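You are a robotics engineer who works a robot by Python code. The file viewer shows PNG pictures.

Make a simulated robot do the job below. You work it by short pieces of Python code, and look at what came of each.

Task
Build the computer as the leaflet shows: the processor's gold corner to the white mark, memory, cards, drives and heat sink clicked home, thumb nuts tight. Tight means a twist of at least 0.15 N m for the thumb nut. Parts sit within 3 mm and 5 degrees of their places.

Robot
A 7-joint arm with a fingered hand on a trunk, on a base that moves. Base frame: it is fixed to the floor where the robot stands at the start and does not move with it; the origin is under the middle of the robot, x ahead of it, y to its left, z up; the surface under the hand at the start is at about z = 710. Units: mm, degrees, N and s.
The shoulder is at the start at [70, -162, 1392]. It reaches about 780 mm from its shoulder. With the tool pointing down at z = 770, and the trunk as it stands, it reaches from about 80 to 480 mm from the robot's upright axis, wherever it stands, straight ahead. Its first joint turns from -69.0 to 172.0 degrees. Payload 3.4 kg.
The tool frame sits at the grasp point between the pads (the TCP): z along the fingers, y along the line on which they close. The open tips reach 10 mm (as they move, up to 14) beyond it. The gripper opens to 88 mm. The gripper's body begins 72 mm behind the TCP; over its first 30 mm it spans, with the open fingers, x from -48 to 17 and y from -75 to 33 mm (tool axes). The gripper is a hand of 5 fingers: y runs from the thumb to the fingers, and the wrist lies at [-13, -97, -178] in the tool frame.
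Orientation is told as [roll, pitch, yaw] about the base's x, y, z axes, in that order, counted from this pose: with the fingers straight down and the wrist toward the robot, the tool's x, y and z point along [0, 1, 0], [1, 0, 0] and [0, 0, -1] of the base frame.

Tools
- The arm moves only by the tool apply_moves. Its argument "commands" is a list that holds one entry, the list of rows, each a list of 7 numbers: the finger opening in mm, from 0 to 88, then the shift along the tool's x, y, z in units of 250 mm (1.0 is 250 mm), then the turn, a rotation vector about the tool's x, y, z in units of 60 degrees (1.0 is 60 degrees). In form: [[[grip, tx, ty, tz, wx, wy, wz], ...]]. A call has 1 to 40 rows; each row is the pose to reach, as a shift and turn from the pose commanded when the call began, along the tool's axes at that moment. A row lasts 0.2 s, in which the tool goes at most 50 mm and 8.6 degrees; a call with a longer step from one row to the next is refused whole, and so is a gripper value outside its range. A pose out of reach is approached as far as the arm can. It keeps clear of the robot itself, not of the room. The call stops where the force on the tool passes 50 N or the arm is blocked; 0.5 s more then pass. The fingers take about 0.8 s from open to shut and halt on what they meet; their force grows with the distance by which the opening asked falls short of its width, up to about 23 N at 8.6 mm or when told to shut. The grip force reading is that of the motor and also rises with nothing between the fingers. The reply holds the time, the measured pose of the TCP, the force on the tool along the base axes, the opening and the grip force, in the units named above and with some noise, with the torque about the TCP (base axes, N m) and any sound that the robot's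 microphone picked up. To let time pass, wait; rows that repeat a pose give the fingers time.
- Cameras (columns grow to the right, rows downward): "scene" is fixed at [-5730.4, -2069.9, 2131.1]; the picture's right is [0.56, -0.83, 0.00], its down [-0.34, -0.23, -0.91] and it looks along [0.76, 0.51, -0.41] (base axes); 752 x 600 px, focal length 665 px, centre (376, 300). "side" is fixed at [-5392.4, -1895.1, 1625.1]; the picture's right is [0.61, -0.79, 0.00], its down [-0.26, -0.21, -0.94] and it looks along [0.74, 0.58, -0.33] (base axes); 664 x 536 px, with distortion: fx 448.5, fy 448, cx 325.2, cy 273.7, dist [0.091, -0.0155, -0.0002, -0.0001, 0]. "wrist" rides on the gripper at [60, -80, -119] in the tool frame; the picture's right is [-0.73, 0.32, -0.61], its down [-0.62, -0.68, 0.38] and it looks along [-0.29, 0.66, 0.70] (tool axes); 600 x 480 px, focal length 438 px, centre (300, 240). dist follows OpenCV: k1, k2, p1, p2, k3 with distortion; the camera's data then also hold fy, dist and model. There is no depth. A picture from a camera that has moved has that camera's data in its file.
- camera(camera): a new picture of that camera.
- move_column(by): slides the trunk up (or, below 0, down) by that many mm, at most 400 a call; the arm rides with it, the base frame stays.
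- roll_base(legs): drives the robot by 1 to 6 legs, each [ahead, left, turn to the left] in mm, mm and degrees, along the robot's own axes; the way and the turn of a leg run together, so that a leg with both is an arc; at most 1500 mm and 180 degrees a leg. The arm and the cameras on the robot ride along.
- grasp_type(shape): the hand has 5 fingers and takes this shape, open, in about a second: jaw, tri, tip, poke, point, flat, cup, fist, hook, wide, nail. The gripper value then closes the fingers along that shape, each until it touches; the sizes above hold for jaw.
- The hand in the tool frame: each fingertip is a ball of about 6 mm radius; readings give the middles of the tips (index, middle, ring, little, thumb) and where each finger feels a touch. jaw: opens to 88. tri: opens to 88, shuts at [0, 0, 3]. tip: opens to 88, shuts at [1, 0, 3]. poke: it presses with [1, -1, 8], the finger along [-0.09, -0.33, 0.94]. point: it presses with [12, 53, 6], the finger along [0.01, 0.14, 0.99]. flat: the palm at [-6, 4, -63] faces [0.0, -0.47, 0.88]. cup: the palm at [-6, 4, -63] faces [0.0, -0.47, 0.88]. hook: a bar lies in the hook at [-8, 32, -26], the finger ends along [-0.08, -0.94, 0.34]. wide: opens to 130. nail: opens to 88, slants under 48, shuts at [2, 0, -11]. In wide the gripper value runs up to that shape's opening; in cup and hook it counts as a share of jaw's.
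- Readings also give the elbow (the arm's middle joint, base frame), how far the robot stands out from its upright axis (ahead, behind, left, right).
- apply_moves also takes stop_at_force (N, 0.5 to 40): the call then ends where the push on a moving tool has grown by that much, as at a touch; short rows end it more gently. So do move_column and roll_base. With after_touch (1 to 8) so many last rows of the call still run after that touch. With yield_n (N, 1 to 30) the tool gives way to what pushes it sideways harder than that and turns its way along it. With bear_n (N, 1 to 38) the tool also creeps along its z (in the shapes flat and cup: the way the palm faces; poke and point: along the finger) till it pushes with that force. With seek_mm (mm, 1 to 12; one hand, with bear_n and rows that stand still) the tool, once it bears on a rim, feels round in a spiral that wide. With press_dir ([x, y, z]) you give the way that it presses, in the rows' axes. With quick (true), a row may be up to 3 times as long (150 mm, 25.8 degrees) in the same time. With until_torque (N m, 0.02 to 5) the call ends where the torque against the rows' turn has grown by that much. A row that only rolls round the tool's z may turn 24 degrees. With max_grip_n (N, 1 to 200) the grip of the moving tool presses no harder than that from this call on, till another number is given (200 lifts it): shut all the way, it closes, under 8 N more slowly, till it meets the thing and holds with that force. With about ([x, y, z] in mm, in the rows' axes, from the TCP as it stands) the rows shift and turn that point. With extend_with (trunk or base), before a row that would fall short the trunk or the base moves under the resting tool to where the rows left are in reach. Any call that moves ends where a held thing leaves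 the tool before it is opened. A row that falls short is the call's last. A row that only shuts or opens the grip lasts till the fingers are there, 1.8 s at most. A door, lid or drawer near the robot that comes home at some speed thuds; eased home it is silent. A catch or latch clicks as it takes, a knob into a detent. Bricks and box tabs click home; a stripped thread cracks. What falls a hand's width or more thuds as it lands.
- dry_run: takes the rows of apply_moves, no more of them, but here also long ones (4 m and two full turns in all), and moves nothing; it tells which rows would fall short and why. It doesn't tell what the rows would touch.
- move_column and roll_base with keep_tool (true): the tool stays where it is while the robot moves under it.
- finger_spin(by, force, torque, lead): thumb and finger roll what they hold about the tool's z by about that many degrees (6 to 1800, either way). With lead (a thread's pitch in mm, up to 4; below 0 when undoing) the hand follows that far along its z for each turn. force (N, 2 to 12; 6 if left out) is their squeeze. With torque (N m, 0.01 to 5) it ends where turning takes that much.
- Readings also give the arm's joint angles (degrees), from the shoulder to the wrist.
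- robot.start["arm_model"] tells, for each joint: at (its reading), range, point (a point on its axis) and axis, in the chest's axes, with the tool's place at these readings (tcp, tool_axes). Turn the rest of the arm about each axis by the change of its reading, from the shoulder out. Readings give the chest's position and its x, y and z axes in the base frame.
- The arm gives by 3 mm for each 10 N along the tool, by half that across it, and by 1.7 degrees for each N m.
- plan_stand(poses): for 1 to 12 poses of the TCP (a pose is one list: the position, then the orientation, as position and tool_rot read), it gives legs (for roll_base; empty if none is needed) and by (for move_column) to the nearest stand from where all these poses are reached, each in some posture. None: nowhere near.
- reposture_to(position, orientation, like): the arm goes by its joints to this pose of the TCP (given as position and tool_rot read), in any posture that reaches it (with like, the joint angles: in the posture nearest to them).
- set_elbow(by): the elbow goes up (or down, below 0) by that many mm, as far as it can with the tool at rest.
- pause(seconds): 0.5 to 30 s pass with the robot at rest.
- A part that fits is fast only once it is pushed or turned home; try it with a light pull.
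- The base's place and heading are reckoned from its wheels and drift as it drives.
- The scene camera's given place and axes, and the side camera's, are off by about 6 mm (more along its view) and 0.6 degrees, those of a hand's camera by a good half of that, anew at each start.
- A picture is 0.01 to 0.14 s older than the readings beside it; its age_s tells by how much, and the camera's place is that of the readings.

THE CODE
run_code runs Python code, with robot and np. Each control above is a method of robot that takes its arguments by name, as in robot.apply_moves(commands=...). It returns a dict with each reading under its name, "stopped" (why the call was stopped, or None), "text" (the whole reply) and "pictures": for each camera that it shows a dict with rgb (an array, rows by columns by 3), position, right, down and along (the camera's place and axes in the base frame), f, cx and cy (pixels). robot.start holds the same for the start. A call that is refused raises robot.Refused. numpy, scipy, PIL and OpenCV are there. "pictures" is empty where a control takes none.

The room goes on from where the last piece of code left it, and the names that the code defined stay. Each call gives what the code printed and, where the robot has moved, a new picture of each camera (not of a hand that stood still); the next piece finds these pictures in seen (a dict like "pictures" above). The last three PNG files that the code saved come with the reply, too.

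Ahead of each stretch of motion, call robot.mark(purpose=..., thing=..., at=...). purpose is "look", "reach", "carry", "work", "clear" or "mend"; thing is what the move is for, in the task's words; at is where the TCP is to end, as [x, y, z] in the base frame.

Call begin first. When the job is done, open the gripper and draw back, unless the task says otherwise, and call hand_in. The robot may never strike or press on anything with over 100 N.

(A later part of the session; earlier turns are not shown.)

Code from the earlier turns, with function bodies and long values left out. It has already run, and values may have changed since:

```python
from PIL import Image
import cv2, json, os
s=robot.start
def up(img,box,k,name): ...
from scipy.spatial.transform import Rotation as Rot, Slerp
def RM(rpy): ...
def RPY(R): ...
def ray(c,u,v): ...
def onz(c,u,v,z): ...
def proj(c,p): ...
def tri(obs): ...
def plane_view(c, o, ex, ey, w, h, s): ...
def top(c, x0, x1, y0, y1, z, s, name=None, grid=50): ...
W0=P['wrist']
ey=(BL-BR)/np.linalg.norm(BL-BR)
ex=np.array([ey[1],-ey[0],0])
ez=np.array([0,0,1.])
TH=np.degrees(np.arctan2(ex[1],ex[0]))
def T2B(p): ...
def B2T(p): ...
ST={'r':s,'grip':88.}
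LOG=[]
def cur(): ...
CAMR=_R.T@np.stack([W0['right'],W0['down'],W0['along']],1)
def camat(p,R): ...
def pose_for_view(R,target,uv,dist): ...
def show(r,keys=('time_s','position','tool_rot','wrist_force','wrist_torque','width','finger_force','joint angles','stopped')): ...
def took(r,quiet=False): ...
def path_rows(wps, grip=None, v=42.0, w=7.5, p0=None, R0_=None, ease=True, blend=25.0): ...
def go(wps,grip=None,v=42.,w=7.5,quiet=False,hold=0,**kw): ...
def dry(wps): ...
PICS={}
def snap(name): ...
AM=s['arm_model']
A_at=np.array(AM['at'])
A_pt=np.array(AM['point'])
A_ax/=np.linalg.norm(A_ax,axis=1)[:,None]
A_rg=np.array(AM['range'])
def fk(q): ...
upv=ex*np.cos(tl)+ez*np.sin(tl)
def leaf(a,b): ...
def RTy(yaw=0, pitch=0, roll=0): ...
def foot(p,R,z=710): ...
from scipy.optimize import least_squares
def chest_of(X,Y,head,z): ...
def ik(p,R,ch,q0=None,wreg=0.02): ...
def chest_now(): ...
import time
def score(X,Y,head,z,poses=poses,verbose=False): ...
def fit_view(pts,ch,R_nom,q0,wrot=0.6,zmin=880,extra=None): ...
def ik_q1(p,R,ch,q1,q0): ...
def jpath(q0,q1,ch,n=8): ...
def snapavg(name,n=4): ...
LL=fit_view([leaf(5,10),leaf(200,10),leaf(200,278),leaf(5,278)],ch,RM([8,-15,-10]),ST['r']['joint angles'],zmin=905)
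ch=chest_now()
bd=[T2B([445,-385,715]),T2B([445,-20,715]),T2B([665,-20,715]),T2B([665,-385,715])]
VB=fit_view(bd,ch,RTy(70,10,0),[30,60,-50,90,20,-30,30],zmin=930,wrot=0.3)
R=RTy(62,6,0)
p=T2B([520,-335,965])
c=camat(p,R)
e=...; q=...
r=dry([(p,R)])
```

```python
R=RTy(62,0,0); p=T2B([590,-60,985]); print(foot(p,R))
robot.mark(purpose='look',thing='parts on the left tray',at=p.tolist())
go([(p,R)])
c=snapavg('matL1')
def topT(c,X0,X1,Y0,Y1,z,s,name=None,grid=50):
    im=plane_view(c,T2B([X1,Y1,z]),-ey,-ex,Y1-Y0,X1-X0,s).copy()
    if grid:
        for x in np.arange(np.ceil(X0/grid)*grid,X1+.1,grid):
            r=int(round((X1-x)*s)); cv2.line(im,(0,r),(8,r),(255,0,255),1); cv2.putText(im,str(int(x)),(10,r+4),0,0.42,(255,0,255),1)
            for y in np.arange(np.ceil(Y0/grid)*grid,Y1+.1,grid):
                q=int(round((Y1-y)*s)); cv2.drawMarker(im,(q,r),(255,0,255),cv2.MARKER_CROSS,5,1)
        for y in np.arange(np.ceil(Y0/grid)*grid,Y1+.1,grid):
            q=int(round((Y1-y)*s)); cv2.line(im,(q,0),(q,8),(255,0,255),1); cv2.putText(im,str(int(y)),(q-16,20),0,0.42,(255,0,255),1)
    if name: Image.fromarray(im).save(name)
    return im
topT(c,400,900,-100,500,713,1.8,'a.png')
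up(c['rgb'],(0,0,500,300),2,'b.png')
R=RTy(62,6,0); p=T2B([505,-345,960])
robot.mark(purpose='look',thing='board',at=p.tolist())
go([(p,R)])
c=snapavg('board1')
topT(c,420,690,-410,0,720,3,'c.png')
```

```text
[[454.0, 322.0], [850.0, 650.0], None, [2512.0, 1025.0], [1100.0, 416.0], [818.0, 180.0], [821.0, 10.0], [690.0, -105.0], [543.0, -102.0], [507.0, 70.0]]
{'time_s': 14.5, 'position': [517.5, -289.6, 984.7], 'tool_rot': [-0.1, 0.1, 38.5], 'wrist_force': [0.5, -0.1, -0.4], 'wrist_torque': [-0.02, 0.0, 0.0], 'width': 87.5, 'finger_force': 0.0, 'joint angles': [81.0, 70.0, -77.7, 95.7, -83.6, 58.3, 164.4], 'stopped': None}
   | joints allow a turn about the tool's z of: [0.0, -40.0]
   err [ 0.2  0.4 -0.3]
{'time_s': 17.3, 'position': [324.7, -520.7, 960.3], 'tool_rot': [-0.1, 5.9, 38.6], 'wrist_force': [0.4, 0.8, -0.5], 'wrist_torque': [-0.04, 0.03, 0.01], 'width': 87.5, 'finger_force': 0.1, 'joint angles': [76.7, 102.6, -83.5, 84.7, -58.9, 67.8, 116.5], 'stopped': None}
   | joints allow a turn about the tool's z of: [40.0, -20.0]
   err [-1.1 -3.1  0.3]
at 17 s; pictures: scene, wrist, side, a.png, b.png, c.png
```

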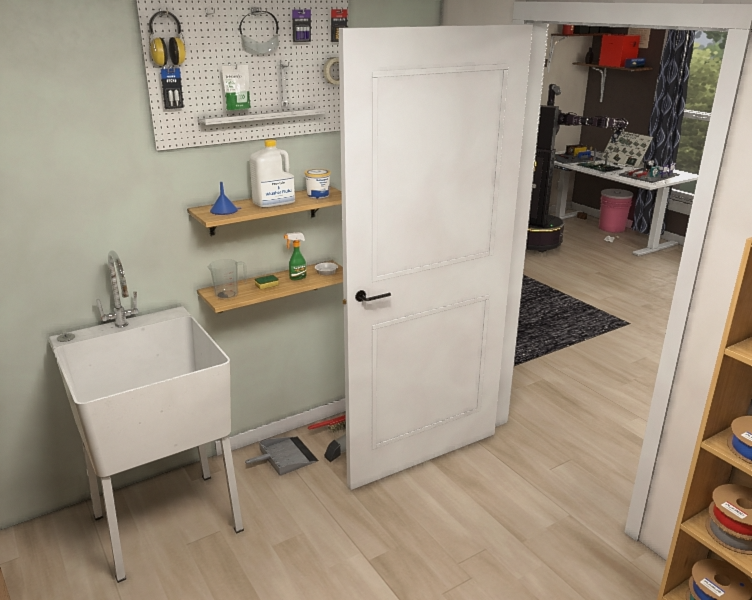

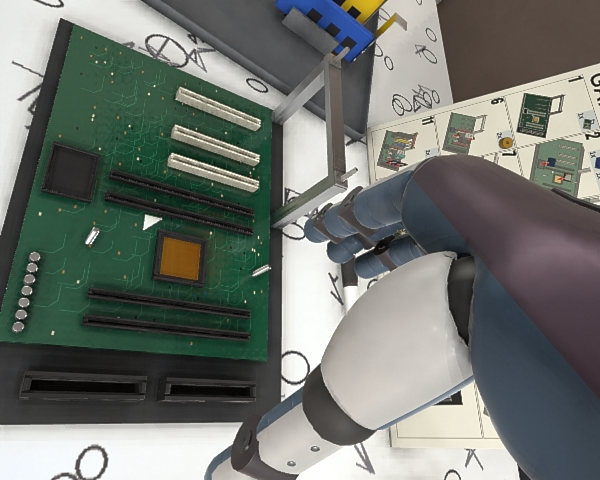

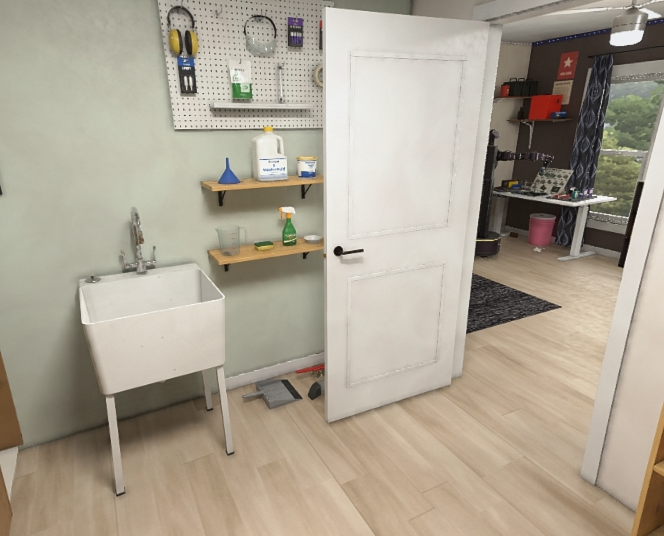

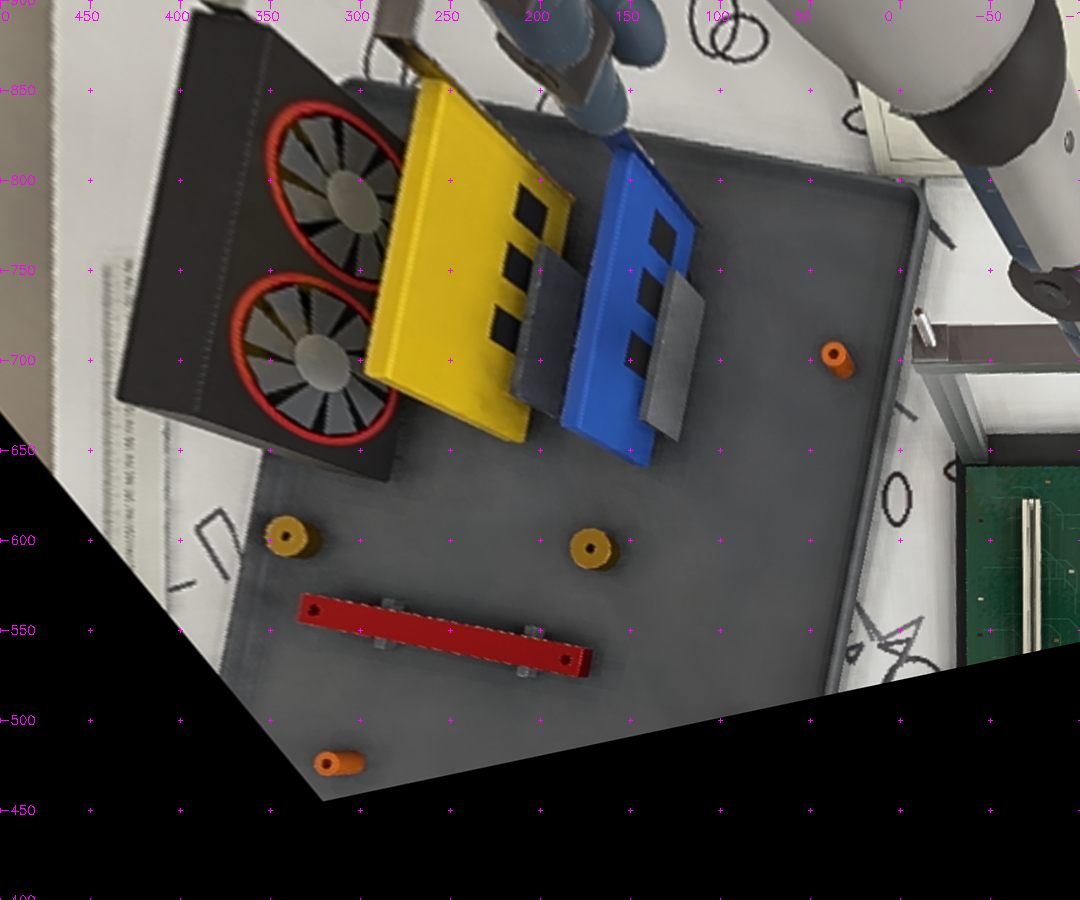

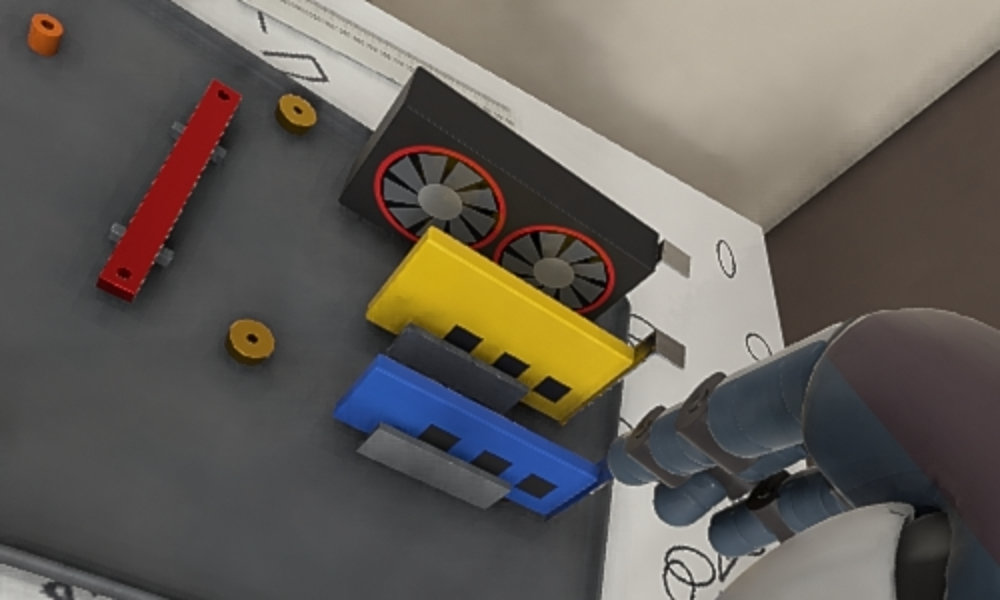

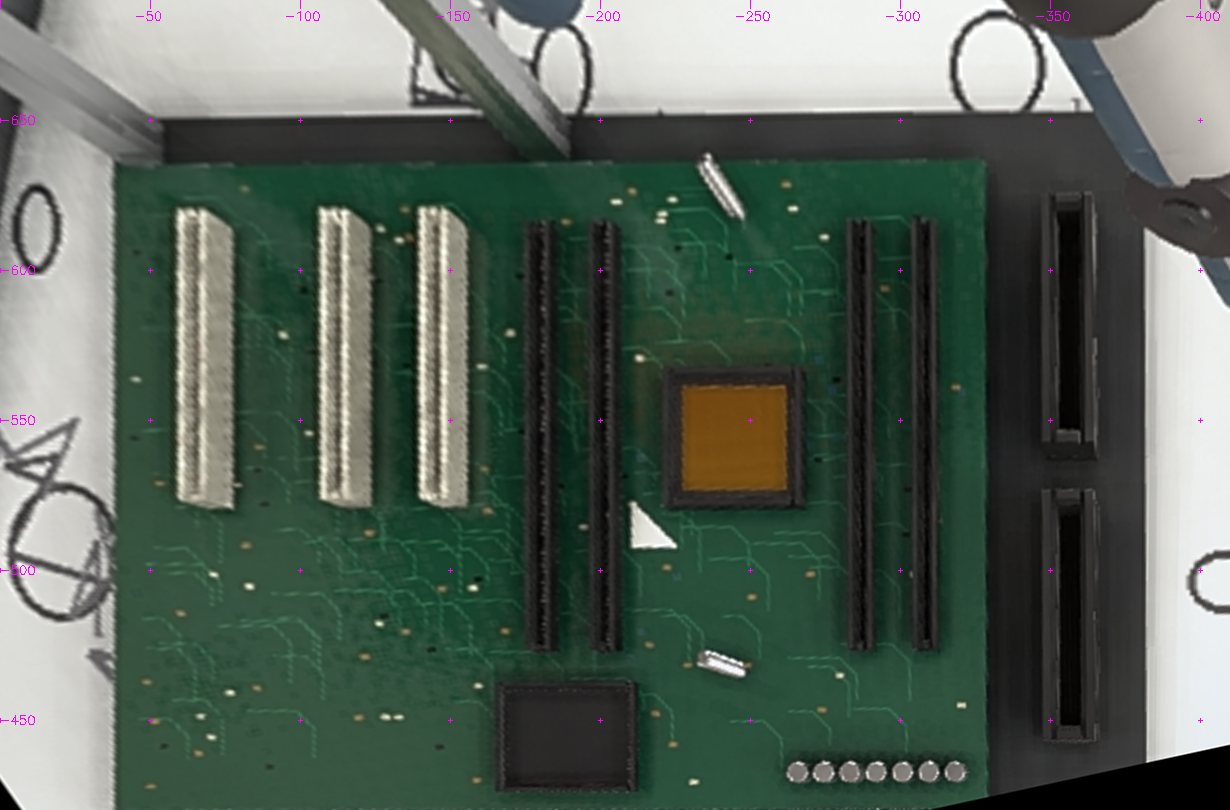

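```python
c=PICS['board1']; print(ST['r']['position'],ST['r']['tool_rot'],c['position'],c['along'],ST['r']['joint angles'])
for i in range(2):
    r=took(robot.pause(seconds=0.5),True); c=robot.camera(camera='wrist')['pictures']['wrist']
    print(r['position'],r['tool_rot'],c['position'],c['along'],r['joint angles'],r['chest position'],r['robot x, y, heading'],r['elbow'])
for r in LOG:
    if 'joint angles' in r:
        t,Rq,pts=fk(np.array(r['joint angles'])); cp=np.array(r['chest position']);Rc=np.array(r['chest axes']).T
        print(r['time_s'],(cp+Rc@t-r['position']).round(1),np.degrees(Rot.from_matrix(Rc@Rq@RM(r['tool_rot']).T).as_rotvec()).round(2))
```

```text
[324.7, -520.7, 960.3] [-0.1, 5.9, 38.6] [ 233.5 -514.6 1086.6] [ 0.6374  0.1351 -0.7586] [76.7, 102.6, -83.5, 84.7, -58.9, 67.8, 116.5]
[324.8, -520.6, 960.3] [-0.1, 5.9, 38.6] [ 233.6 -514.5 1086.6] [ 0.6374  0.1352 -0.7585] [76.7, 102.6, -83.5, 84.7, -58.9, 67.8, 116.6] [0.2, -3.3, 1163.0] [0.8, 0.2, 0.1] [33.5, -468.9, 1174.3]
[324.8, -520.6, 960.3] [-0.1, 5.9, 38.6] [ 233.6 -514.5 1086.6] [ 0.6374  0.1351 -0.7586] [76.7, 102.6, -83.5, 84.7, -58.9, 67.8, 116.6] [0.2, -3.3, 1163.0] [0.8, 0.2, 0.1] [33.5, -468.9, 1174.3]
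3.0 [1.5 2.5 3. ] [-0.16  0.06  0.02]
7.0 [0.8 3.6 1.2] [-0.11  0.01 -0.02]
10.0 [0.2 2.2 3.3] [-0.27 -0.06 -0.05]
12.1 [1.3 4.  2.3] [-0.06 -0.06  0.23]
14.5 [-0.3  3.1  1.9] [-0.16  0.    0.02]
17.3 [-0.3  3.   1.6] [-0.05 -0.05 -0.05]
17.8 [-0.5  3.   1.6] [-0.01 -0.02 -0.13]
18.3 [-0.5  3.   1.6] [-0.01 -0.02 -0.13]
at 18 s; pictures: scene, wrist, side
```

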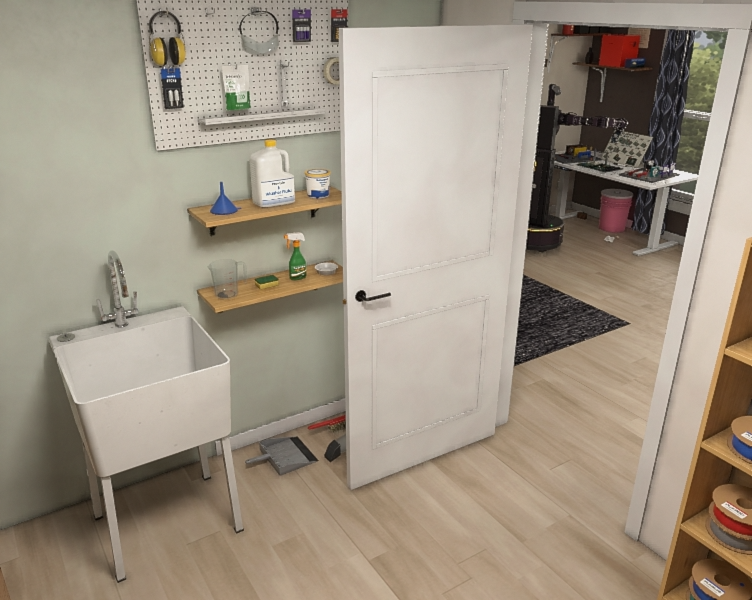

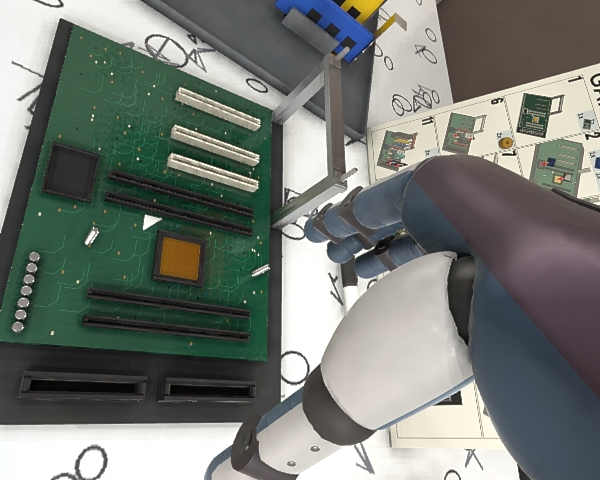

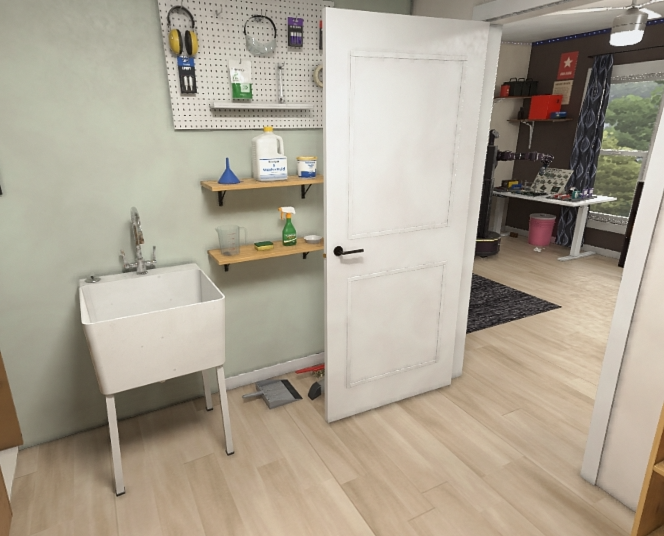

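```python
W0=dict(W0); W0['tcp']=np.array(s['position']); W0['rot']=s['tool_rot']; PICS['start']=W0
HANDMASK=np.zeros((480,600),np.uint8)
cv2.fillPoly(HANDMASK,[np.array([(3,3),(597,3),(597,175),(520,165),(470,148),(425,148),(400,165),(345,185),(297,215),(298,245),(322,262),(350,282),(315,335),(300,375),(235,410),(198,470),(198,477),(3,477)],np.int32)],255)
def gray(im): return cv2.cvtColor(im,cv2.COLOR_RGB2GRAY).astype(np.float32)
def pv(c,o,e1,e2,w,h,sc,mask=None):
    g=plane_view(c,o,e1,e2,w,h,sc); cm=dict(c); cm['rgb']=c.get('mask',HANDMASK) if mask is None else mask
    m=plane_view(cm,o,e1,e2,w,h,sc)>250
    return g,m
def match_plane(ca,cb,o,e1,e2,w,h,sc=1.5,win=12,srch=10,minc=0.85,n=300,region=None):
    ga,ma=pv(ca,o,e1,e2,w,h,sc);gb,mb=pv(cb,o,e1,e2,w,h,sc);ga=cv2.GaussianBlur(gray(ga),(0,0),1.0);gb=cv2.GaussianBlur(gray(gb),(0,0),1.0)
    m=ma&mb
    if region is not None: m&=region
    m=cv2.erode(m.astype(np.uint8),np.ones((2*win+5,)*2,np.uint8),borderValue=0)
    pts=cv2.goodFeaturesToTrack(ga,n,0.002,win*0.9,mask=m,blockSize=7)
    out=[]
    if pts is None: return out
    for x,y in pts[:,0].astype(int):
        if y-win-srch<0 or x-win-srch<0 or y+win+srch+1>ga.shape[0] or x+win+srch+1>ga.shape[1]: continue
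        t=ga[y-win:y+win+1,x-win:x+win+1]; S_=gb[y-win-srch:y+win+srch+1,x-win-srch:x+win+srch+1]
        rr=cv2.matchTemplate(S_,t,cv2.TM_CCOEFF_NORMED); _,mx,_,(i,j)=cv2.minMaxLoc(rr)
        if mx<minc or i in(0,2*srch) or j in(0,2*srch): continue
        Hs=np.array([[rr[j,i+1]-2*mx+rr[j,i-1],(rr[j+1,i+1]-rr[j+1,i-1]-rr[j-1,i+1]+rr[j-1,i-1])/4],[0,rr[j+1,i]-2*mx+rr[j-1,i]]]);Hs[1,0]=Hs[0,1]
        ev=np.linalg.eigvalsh(-Hs)
        if ev[0]<0.12*ev[1] or ev[0]<=0: continue
        d=-np.linalg.solve(Hs,[(rr[j,i+1]-rr[j,i-1])/2,(rr[j+1,i]-rr[j-1,i])/2])
        Pa=np.asarray(o)+x/sc*e1+y/sc*e2; Pb=Pa+(i-srch+d[0])/sc*e1+(j-srch+d[1])/sc*e2
        out.append((proj(ca,Pa),proj(cb,Pb),Pa,Pb))
    return out
planes={'table':(T2B([1000,500,710]),-ey,-ex,1400,660),'board':(T2B([636,-40,717]),-ey,-ex,290,220),'leaf':(leaf(0,310),-ey,-upv,418,310)}
def regT(sc):
    o,_,_,w,h=planes['table']; m=np.ones((int(h*sc),int(w*sc)),bool)
    def cut(X0,X1,Y0,Y1): m[max(0,int((1000-X1)*sc)):int((1000-X0)*sc),max(0,int((500-Y1)*sc)):int((500-Y0)*sc)]=False
    cut(400,656,-385,-30);cut(795,1000,-420,20); cut(400,870,-860,-480); cut(400,870,-15,390); return m
M=[]
names=['start','leafR','leafL','matL1','board1','matR1']
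for i,a in enumerate(names):
    for b in names[i+1:]:
        for pn,pl in planes.items():
            mm=match_plane(PICS[a],PICS[b],*pl,srch=14,region=regT(1.5) if pn=='table' else None,minc=0.8)
            if len(mm)>3:
                d=np.array([B2T(x[3]-x[2]) for x in mm]); print(a,b,pn,len(mm),np.median(d,0).round(1),d.std(0).round(1))
                M+=[(a,b,pn,x[0],x[1]) for x in mm]
```

```text
start leafR table 9 [ 3.4 -0.5  0. ] [1.4 0.4 0. ]
start leafR leaf 130 [ 1.3 -0.6  2.1] [0.2 0.3 0.4]
start leafL table 4 [3.9 2.  0. ] [2.  1.4 0. ]
start leafL leaf 94 [ 1.3 -0.   2.1] [0.1 0.2 0.1]
start matL1 table 4 [ 4.7 -1.9  0. ] [2.6 5.2 0. ]
start board1 table 7 [ 0.8 -2.4  0. ] [1.3 1.4 0. ]
start board1 board 48 [ 1.5 -0.2  0. ] [0.3 0.8 0. ]
start board1 leaf 17 [ 0.8 -2.2  1.2] [0.1 0.1 0.1]
leafR leafL leaf 5 [ 0.1 -0.2  0.1] [0.  0.1 0.1]
leafL board1 table 30 [-3.9 -5.7  0. ] [0.2 0.2 0. ]
leafL board1 leaf 63 [-0.6 -1.3 -1. ] [0.1 0.6 0.2]
at 18 s; pictures: none, as the robot has not moved
```

```python
CAMP0=np.array([61.3,-79.2,-118.3]); CAMR0=Rot.from_matrix(CAMR@Rot.from_rotvec(np.radians([0.02,0.13,0.03])).as_matrix()).as_matrix()
def cmat(c): return Rot.from_matrix(np.stack([c['right'],c['down'],c['along']],1)).as_matrix()
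def mkcam(c,pos,C,f=438.):
    d=dict(c); d.update(position=pos,right=C[:,0],down=C[:,1],along=C[:,2],f=f); return d
def corr(c,x,mode='cam'):
    if mode=='cam': pos=c['position'];C=cmat(c)
    else: R=RM(c['rot']); pos=c['tcp']+R@CAMP0; C=R@CAMR0
    return mkcam(c,pos+C@x[:3],C@Rot.from_rotvec(np.radians(x[3:6])).as_matrix())
def rays(c,uv):
    uv=np.asarray(uv,float); d=c['along']+np.outer((uv[:,0]-c['cx'])/c['f'],c['right'])+np.outer((uv[:,1]-c['cy'])/c['f'],c['down']); return d
groups={}
for a,b,pn,ua,ub in M: groups.setdefault((a,b,pn),[]).append(np.r_[ua,ub])
groups={k:np.array(v) for k,v in groups.items()}
def planeof(pn,y):
    if pn=='table': return T2B([0,0,710+y[0]]),ez
    if pn=='board': return T2B([0,0,717+y[1]]),ez
    t=np.radians(58+y[3]); n=-ex*np.sin(t)+ez*np.cos(t); n=Rot.from_euler('z',y[4],degrees=True).apply(n); return leaf(209,150)+n*y[2],n
def res(x,mode,det=False):
    cams={k:corr(PICS[k],x[:6],mode) for k in names}; out=[]
    for (a,b,pn),g in groups.items():
        o,n=planeof(pn,x[6:]); d=rays(cams[a],g[:,:2]); t=((o-cams[a]['position'])@n)/(d@n); Pp=cams[a]['position']+d*t[:,None]
        e=proj(cams[b],Pp)-g[:,2:]; out.append(e.ravel()/np.sqrt(max(1,len(g)/20)))
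        if det: print(a,b,pn,len(g),np.median(e,0).round(2),np.median(np.abs(e)).round(2))
    return np.r_[np.concatenate(out),x[:3]/3*0.3,x[3:6]/0.4*0.3]
for mode in('cam','tcp'):
    o=least_squares(res,np.zeros(11),args=(mode,),loss='soft_l1',f_scale=0.3); print(mode,o.cost,o.x.round(2)); res(o.x,mode,True)
```

```text
cam 44.698611901269345 [-0.93 -4.02 -3.95  0.02  0.49  0.14  3.23  5.43  6.24  1.03 -0.92]
start leafR table 9 [-0.29  0.04] 0.42
start leafR leaf 130 [-0.91 -0.12] 0.48
start leafL table 4 [2.1  0.92] 1.21
start leafL leaf 94 [0.   0.04] 0.21
start matL1 table 4 [-0.1  -3.49] 2.85
start board1 table 7 [ 0.4  -0.92] 0.86
start board1 board 48 [0.31 0.15] 0.37
start board1 leaf 17 [-0.73 -0.17] 0.47
leafR leafL leaf 5 [ 0.22 -0.33] 0.26
leafL board1 table 30 [-0.36 -0.18] 0.28
leafL board1 leaf 63 [-0.86  0.01] 0.59
tcp 57.12937096408789 [ -2.74   3.67   5.53   0.21   0.33   0.16 -12.38   2.38  -5.2    2.79
   0.83]
start leafR table 9 [0.59 1.39] 1.41
start leafR leaf 130 [0.76 0.18] 0.52
start leafL table 4 [1.53 0.55] 0.69
start leafL leaf 94 [-0.06 -0.11] 0.15
start matL1 table 4 [ 1.93 -5.87] 2.71
start board1 table 7 [0.2  0.61] 0.61
start board1 board 48 [-1.02 -0.2 ] 0.81
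start board1 leaf 17 [0.59 0.01] 0.27
leafR leafL leaf 5 [ 0.2  -0.29] 0.29
leafL board1 table 30 [1.03 0.62] 0.87
leafL board1 leaf 63 [0.83 0.16] 0.38
at 18 s; pictures: none, as the robot has not moved
```

```python
def avgfix(cam,n=6):
    cs=[robot.camera(camera=cam)['pictures'][cam] for i in range(n)]
    c=dict(cs[-1]); c['rgb']=np.mean([x['rgb'].astype(float) for x in cs],0).round().astype(np.uint8); return c
Sx=avgfix('scene'); Dx=avgfix('side')
def projd(c,Pp):
    uv=proj(c,Pp)
    if 'dist' in c:
        xy=(uv-[c['cx'],c['cy']])/c['f']; r2=(xy**2).sum(-1,keepdims=True); uv=xy*(1+c['dist'][0]*r2+c['dist'][1]*r2*r2)*[c['f'],c['fy']]+[c['cx'],c['cy']]
    return uv
def overlay(c,box,k,polys,name,off=(0,0)):
    im=np.array(Image.fromarray(c['rgb']).crop(box).resize(((box[2]-box[0])*k,(box[3]-box[1])*k),Image.BICUBIC))
    for pl,col in polys:
        uv=(projd(c,np.array(pl,float))+off+0.5-box[:2])*k-0.5
        if len(uv)==1: cv2.drawMarker(im,tuple(int(round(x)) for x in uv[0]),col,cv2.MARKER_CROSS,9,1)
        else: cv2.polylines(im,[np.round(uv*16).astype(np.int32)],False,col,1,cv2.LINE_AA,4)
    if name: Image.fromarray(im).save(name)
    return im
circ=lambda X,Y,z,r:[T2B([X+r*np.cos(a),Y+r*np.sin(a),z]) for a in np.linspace(0,2*np.pi,40)]
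tab=[T2B([339,470,710]),T2B([339,-878,710]),T2B([1050,-878,710])]
lf=[leaf(0,0),leaf(418,0),leaf(418,305),leaf(0,305),leaf(0,0)]
pol=[(tab,(255,0,255)),(lf,(255,0,255)),(circ(0,0,20,261),(0,255,0)),(circ(165,-560,0,261),(0,255,255)),([T2B([339,470,0]),T2B([339,-878,0])],(255,255,0))]
overlay(Sx,(520,120,710,290),6,pol,'a.png',off=(-2.0,-4.8))
overlay(Dx,(465,155,625,290),7,pol,'b.png')
for n,(u,v) in dict(paper=(609,241.5),bit=(617,238.5),brown=(582,218),bucketfront=(612,232),foot=(634,254)).items(): print(n,B2T(onz(Sx,u+2.0,v+4.8,0)).round())
```

```text
paper [ 689. -305.    0.]
bit [ 825. -288.    0.]
brown [1048.  347.    0.]
bucketfront [ 942. -131.    0.]
foot [ 607. -655.    0.]
at 18 s; pictures: a.png, b.png
```

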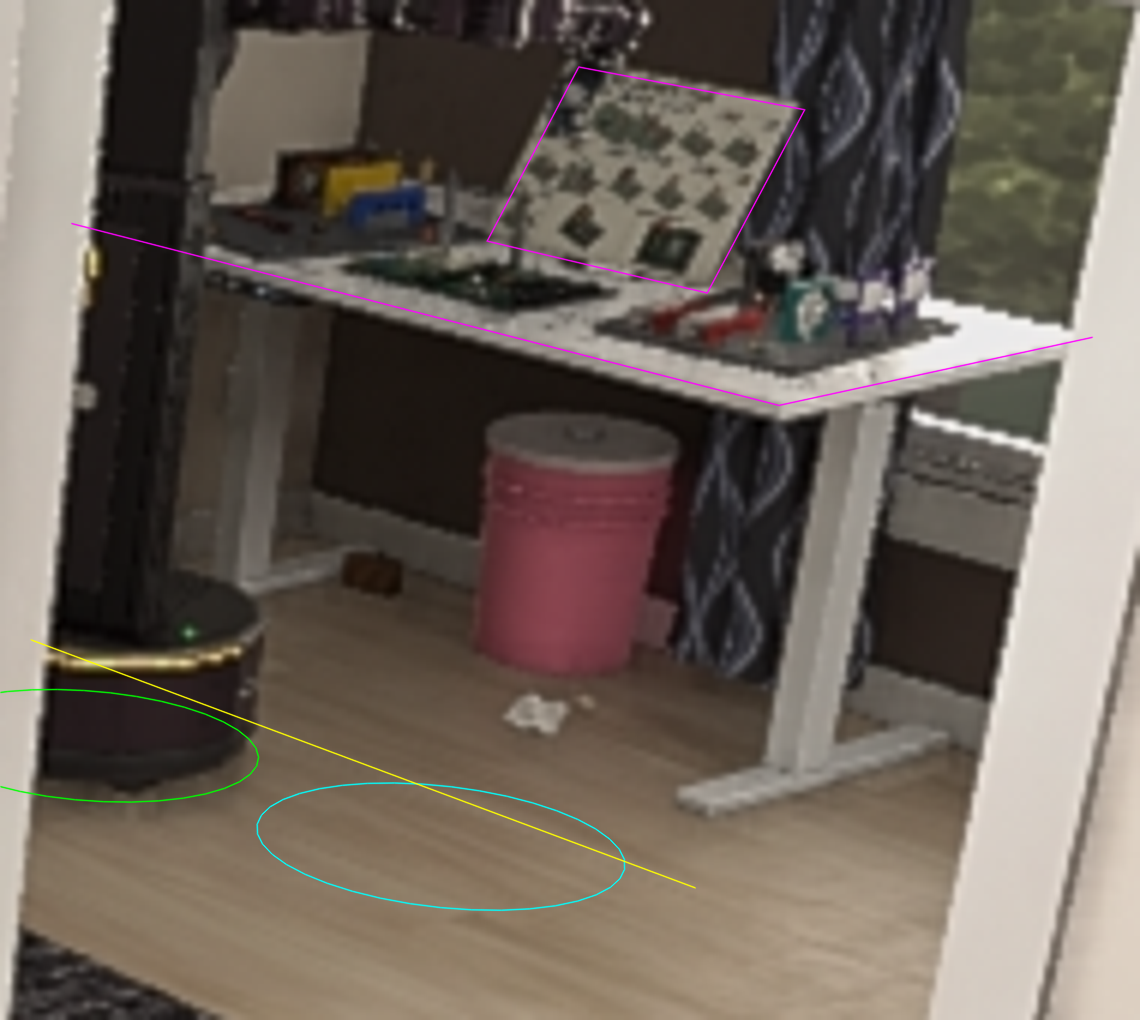

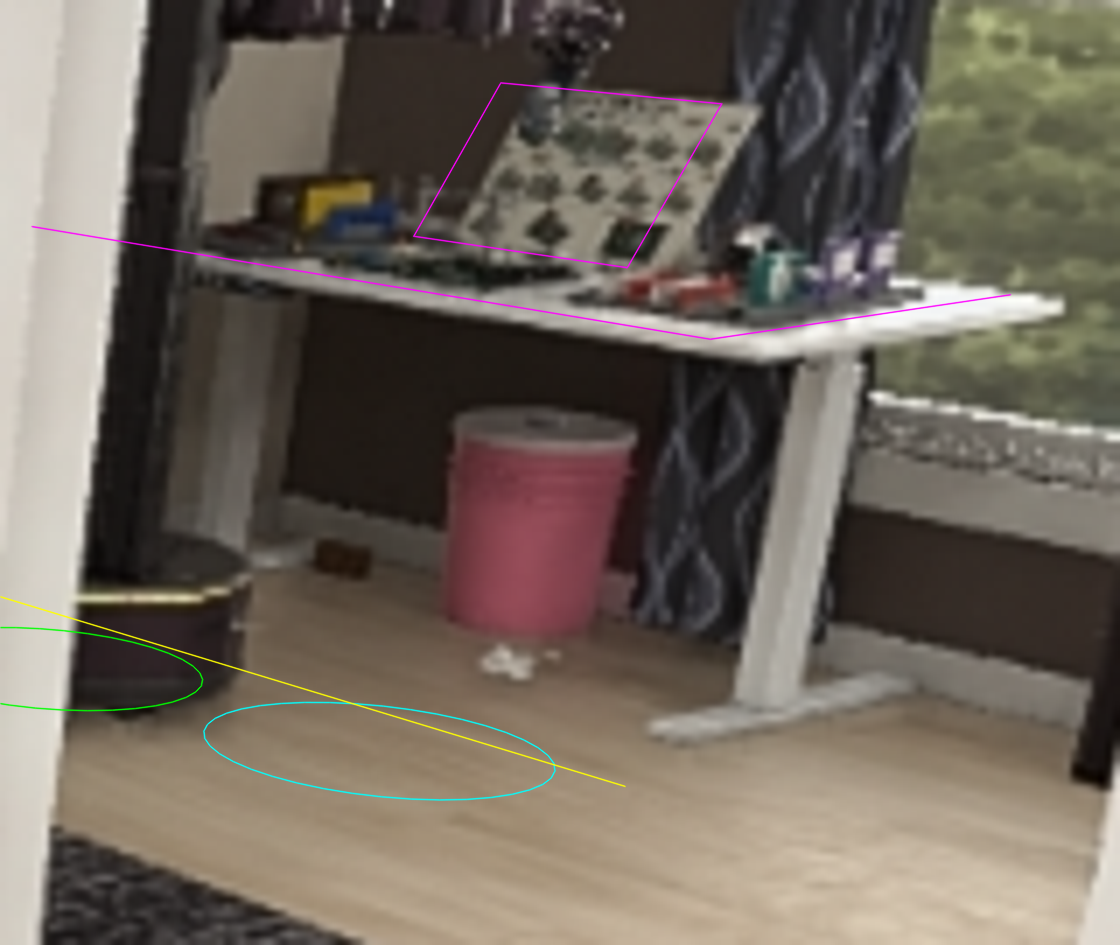

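```python
def rodr(a,t):
    K=np.array([[0,-a[2],a[1]],[a[2],0,-a[0]],[-a[1],a[0],0]]); return np.eye(3)+np.sin(t)*K+(1-np.cos(t))*K@K
A_tcp=np.array(AM['tcp']);A_R=Rot.from_matrix(np.array(AM['tool_axes']).T).as_matrix()
def fkJ(q):
    R=np.eye(3);t=np.zeros(3);pts=[];axs=[]
    for i in range(7):
        pts.append(R@A_pt[i]+t);axs.append(R@A_ax[i]); Ri=rodr(A_ax[i],np.radians(q[i]-A_at[i])); t=R@(A_pt[i]-Ri@A_pt[i])+t; R=R@Ri
    p=R@A_tcp+t;pts=np.array(pts);axs=np.array(axs)
    return p,R@A_R,pts,np.vstack([np.cross(axs,p-pts).T,axs.T*200])
def ikf(p,R,ch,q0,iters=60,center=0.0):
    cp,Rc=ch; pl=Rc.T@(np.asarray(p)-cp); Rl=Rc.T@R; q=np.array(q0,float); mid=A_rg.mean(1);half=(A_rg[:,1]-A_rg[:,0])/2
    for it in range(iters):
        t,Rq,pts,J=fkJ(q); e=np.r_[pl-t,cv2.Rodrigues(Rl@Rq.T)[0].ravel()*200]
        Ji=J.T@np.linalg.inv(J@J.T+np.eye(6)*(4+0.02*np.linalg.norm(e)**2)); dq=np.degrees(Ji@e)
        if center and it<iters-6:
            u=(q-mid)/half; g=-center*u**7*100/half*20; dq+=np.clip((np.eye(7)-Ji@J)@g,-4,4)
        q=np.clip(q+dq*min(1,20/np.abs(dq).max()),A_rg[:,0],A_rg[:,1])
        if not center and np.linalg.norm(e)<0.05: break
    t,Rq,pts,J=fkJ(q); e=np.r_[pl-t,cv2.Rodrigues(Rl@Rq.T)[0].ravel()*200]
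    return q,np.linalg.norm(e),np.min(np.minimum(q-A_rg[:,0],A_rg[:,1]-q)),B2T(cp+Rc@pts[3])
SEEDS={'-':[[20,70,-40,90,50,-40,0],[40,80,-60,70,130,-40,-70],[20,40,-50,90,-20,-50,90]],'+':[[0,90,-50,80,0,40,60],[50,70,-70,80,-60,50,120],[-20,90,-50,80,70,40,0]]}
def best(p,R,ch,br):
    out=[ikf(p,R,ch,q0,50,1.0) for q0 in SEEDS[br]]
    out=[o for o in out if o[1]<1 and (o[0][5]<0)==(br=='-') and o[3][2]>870]
    return max(out,key=lambda o:o[2]) if out else None
def scan(poses,stand):
    ch=chest_of(*stand) if len(stand)==4 else stand; print('stand',stand if len(stand)==4 else 'now')
    for k,(p,yw) in poses.items():
        R=RTy(yw) if np.isscalar(yw) else yw
        o=[best(T2B(p),R,ch,b) for b in '-+']
        print(' ',k,*[(x[0].round().astype(int).tolist(),int(x[2]),int(x[3][2])) if x else None for x in o])
ps={'blue52':([779,-657,730],52.5),'blue-37':([779,-657,730],-37.5),'chip0':([445,-190,730],0),'chip90':([445,-190,730],90),'cpu90':([523,-719,720],85),'sock90':([545,-246,730],90),'cpu0':([523,-719,720],-5),'sock0':([545,-246,730],0),'m1':([533,-519,750],95),'slotL':([545,-182,755],90)}
t0=time.time()
for st in [(155,-500,23.5,1163),(155,-520,45,1163)]: scan(ps,st)
print(time.time()-t0)
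```

```text
stand (155, -500, 23.5, 1163)
  blue52 ([37, 56, -55, 57, 105, -38, -54], 42, 1021) ([47, 59, -76, 57, -59, 32, 121], 49, 1044)
code21:18: RuntimeWarning: divide by zero encountered in scalar divide
  q=np.clip(q+dq*min(1,20/np.abs(dq).max()),A_rg[:,0],A_rg[:,1])
  blue-37 ([50, 53, -80, 77, 30, -67, 105], 13, 1033) ([27, -1, 36, 77, 146, 65, -151], 15, 898)
  chip0 None None
  chip90 ([50, 8, -91, 87, 37, -47, 22], 30, 962) ([21, -3, -51, 87, -156, 66, 165], 7, 882)
  cpu90 ([-34, 84, -21, 101, 140, -24, -106], 23, 1112) ([-17, 86, -42, 101, -31, 22, 67], 43, 1120)
  sock90 ([57, 19, -94, 83, 57, -36, 5], 42, 999) ([30, 10, -49, 83, -138, 62, 156], 15, 905)
  cpu0 ([-26, 79, -40, 125, -15, -58, 117], 19, 1087) ([-8, 82, -62, 125, 164, 59, -58], 0, 1094)
  sock0 ([11, -21, -31, 81, -42, -79, 56], 1, 888) ([10, -21, -29, 81, 137, 78, -125], 1, 889)
  m1 ([20, 64, -56, 115, 74, -41, -37], 29, 1020) ([21, 64, -57, 115, -106, 40, 144], 28, 1022)
  slotL ([60, 8, -92, 72, 62, -39, 2], 31, 1009) ([39, 2, -54, 72, -137, 60, 161], 11, 931)
stand (155, -520, 45, 1163)
  blue52 ([-20, 68, -5, 67, 116, -32, -58], 46, 1045) ([17, 82, -68, 67, -7, 20, 88], 60, 1100)
  blue-37 ([11, 74, -47, 87, 31, -64, 115], 16, 1065) ([20, 6, 59, 87, 152, 67, -157], 11, 881)
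  chip0 None None
  chip90 ([47, 28, -85, 99, 28, -49, 37], 32, 969) None
  cpu90 ([-25, 95, -70, 101, -118, -38, 167], 5, 1159) ([-18, 95, -77, 101, 61, 38, -13], 43, 1159)
  sock90 ([51, 43, -87, 96, 44, -35, 22], 46, 1010) ([14, 20, -24, 96, -142, 66, 158], 13, 884)
  cpu0 ([-26, 87, -68, 125, -29, -70, 158], 10, 1122) ([-21, 87, -74, 125, 151, 70, -22], 10, 1122)
  sock0 ([7, -19, -7, 93, -47, -79, 51], 2, 878) ([7, -19, -7, 93, 133, 78, -130], 2, 878)
  m1 ([-5, 86, -52, 121, 51, -10, -3], 23, 1120) ([-43, 71, -2, 121, -109, 27, 148], 22, 1069)
  slotL ([57, 33, -86, 88, 51, -39, 19], 42, 1015) ([25, 15, -30, 88, -144, 67, 163], 9, 900)
3.2351722717285156
at 18 s; pictures: none, as the robot has not moved
```

```python
c=PICS['matR1']
print('shelf foot',B2T(onz(c,365,183,0)).round(),B2T(onz(c,400,168,0)).round())
def base_now():
    x,y,h=ST['r']['robot x, y, heading']; t=B2T([x,y,0]); return t[0],t[1],h-TH
def leg_to(X,Y,head):
    x,y,h=ST['r']['robot x, y, heading']; d=T2B([X,Y,0])[:2]-[x,y]; th=np.radians(head+TH-h)
    a=np.radians(h)+th/2; k=1 if abs(th)<1e-6 else (th/2)/np.sin(th/2)
    v=np.array([[np.cos(a),np.sin(a)],[-np.sin(a),np.cos(a)]])@d*k
    return [float(v[0]),float(v[1]),float(np.degrees(th))]
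lg=leg_to(150,-520,40); print(lg)
robot.mark(purpose='reach',thing='chipset heat sink (blue)',at=T2B([733,-709,960]).tolist())
took(robot.roll_base(legs=[lg])); print(base_now(),B2T(ST['r']['position']))
c=snapavg('matR2')
topT(c,600,900,-800,-450,713,3,'a.png')
```

```text
shelf foot [ 1016. -1522.     0.] [ 1112. -1714.     0.]
[-147.71867274958677, -522.8992381985637, 16.430925780065184]
{'time_s': 21.9, 'position': [385.5, -933.5, 960.5], 'tool_rot': [-0.2, 5.8, 55.4], 'wrist_force': [-0.6, 0.7, 0.6], 'wrist_torque': [-0.02, 0.0, -0.02], 'width': 87.5, 'finger_force': 0.0, 'joint angles': [76.7, 102.6, -83.4, 85.0, -59.0, 67.7, 116.8], 'stopped': None}
(np.float64(142.04594100332332), np.float64(-519.5056502526999), np.float64(40.269074219934815)) [ 725.37970649 -702.74944426  960.5       ]
at 22 s; pictures: scene, wrist, side, a.png
```

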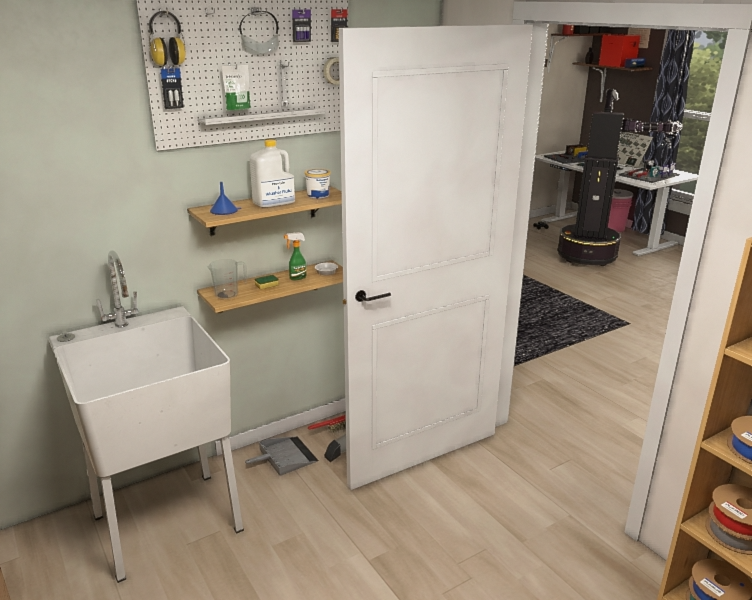

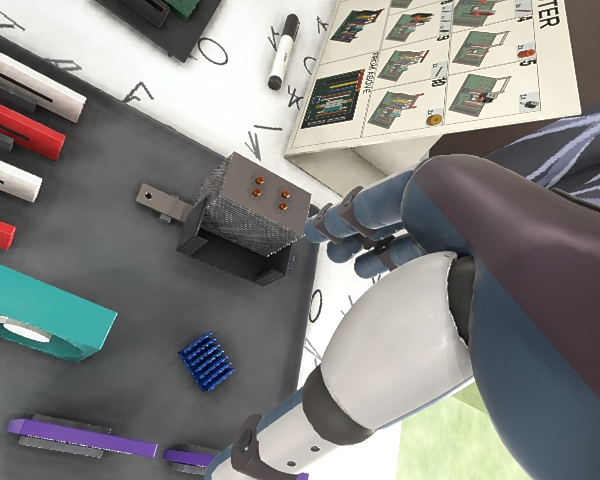

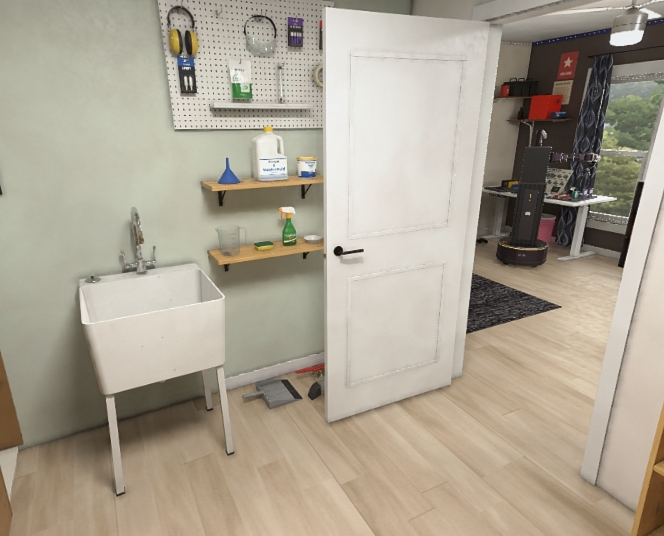

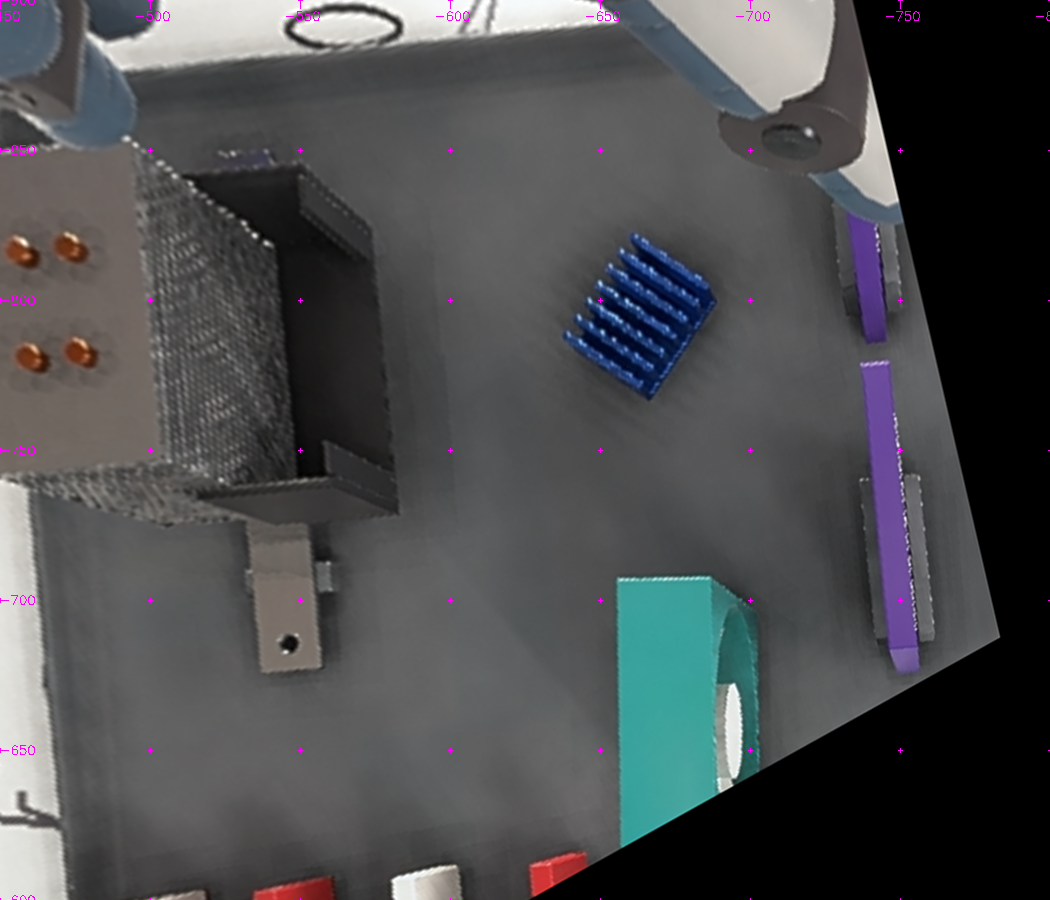

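```python
def zoom(c,box,k,name=None,polys=(),gam=1.0,step=10):
    x0,y0,x1,y1=box
    Mx=np.array([[k,0,-x0*k],[0,k,-y0*k]],float)   # pixel centre (x0,y0) -> (0,0)
    im=cv2.warpAffine(c['rgb'],Mx,((x1-x0)*k,(y1-y0)*k),flags=cv2.INTER_CUBIC)
    if gam!=1: im=(255*(im/255.)**gam).astype(np.uint8)
    for x in range(-(-x0//step)*step,x1,step):
        cv2.line(im,((x-x0)*k,0),((x-x0)*k,6),(255,255,0),1)
        if x%(2*step)==0: cv2.putText(im,str(x),((x-x0)*k-12,18),0,0.4,(255,255,0),1)
    for y in range(-(-y0//step)*step,y1,step):
        cv2.line(im,(0,(y-y0)*k),(6,(y-y0)*k),(255,255,0),1)
        if y%(2*step)==0: cv2.putText(im,str(y),(8,(y-y0)*k+4),0,0.4,(255,255,0),1)
    for pl,col in polys:
        uv=(proj(c,np.array(pl,float))-[x0,y0])*k
        if len(uv)==1: cv2.drawMarker(im,tuple(int(round(x)) for x in uv[0]),col,cv2.MARKER_CROSS,11,1)
        else: cv2.polylines(im,[np.round(uv*16).astype(np.int32)],False,col,1,cv2.LINE_AA,4)
    if name: Image.fromarray(im).save(name)
    return im
zoom(PICS['matR1'],(90,0,340,200),5,'a.png',gam=0.75)
zoom(PICS['matR2'],(0,140,330,480),3,'b.png',gam=0.75)
zoom(PICS['matR2'],(165,320,250,400),10,'c.png',gam=0.6)
```

```text
at 22 s; pictures: a.png, b.png, c.png
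```

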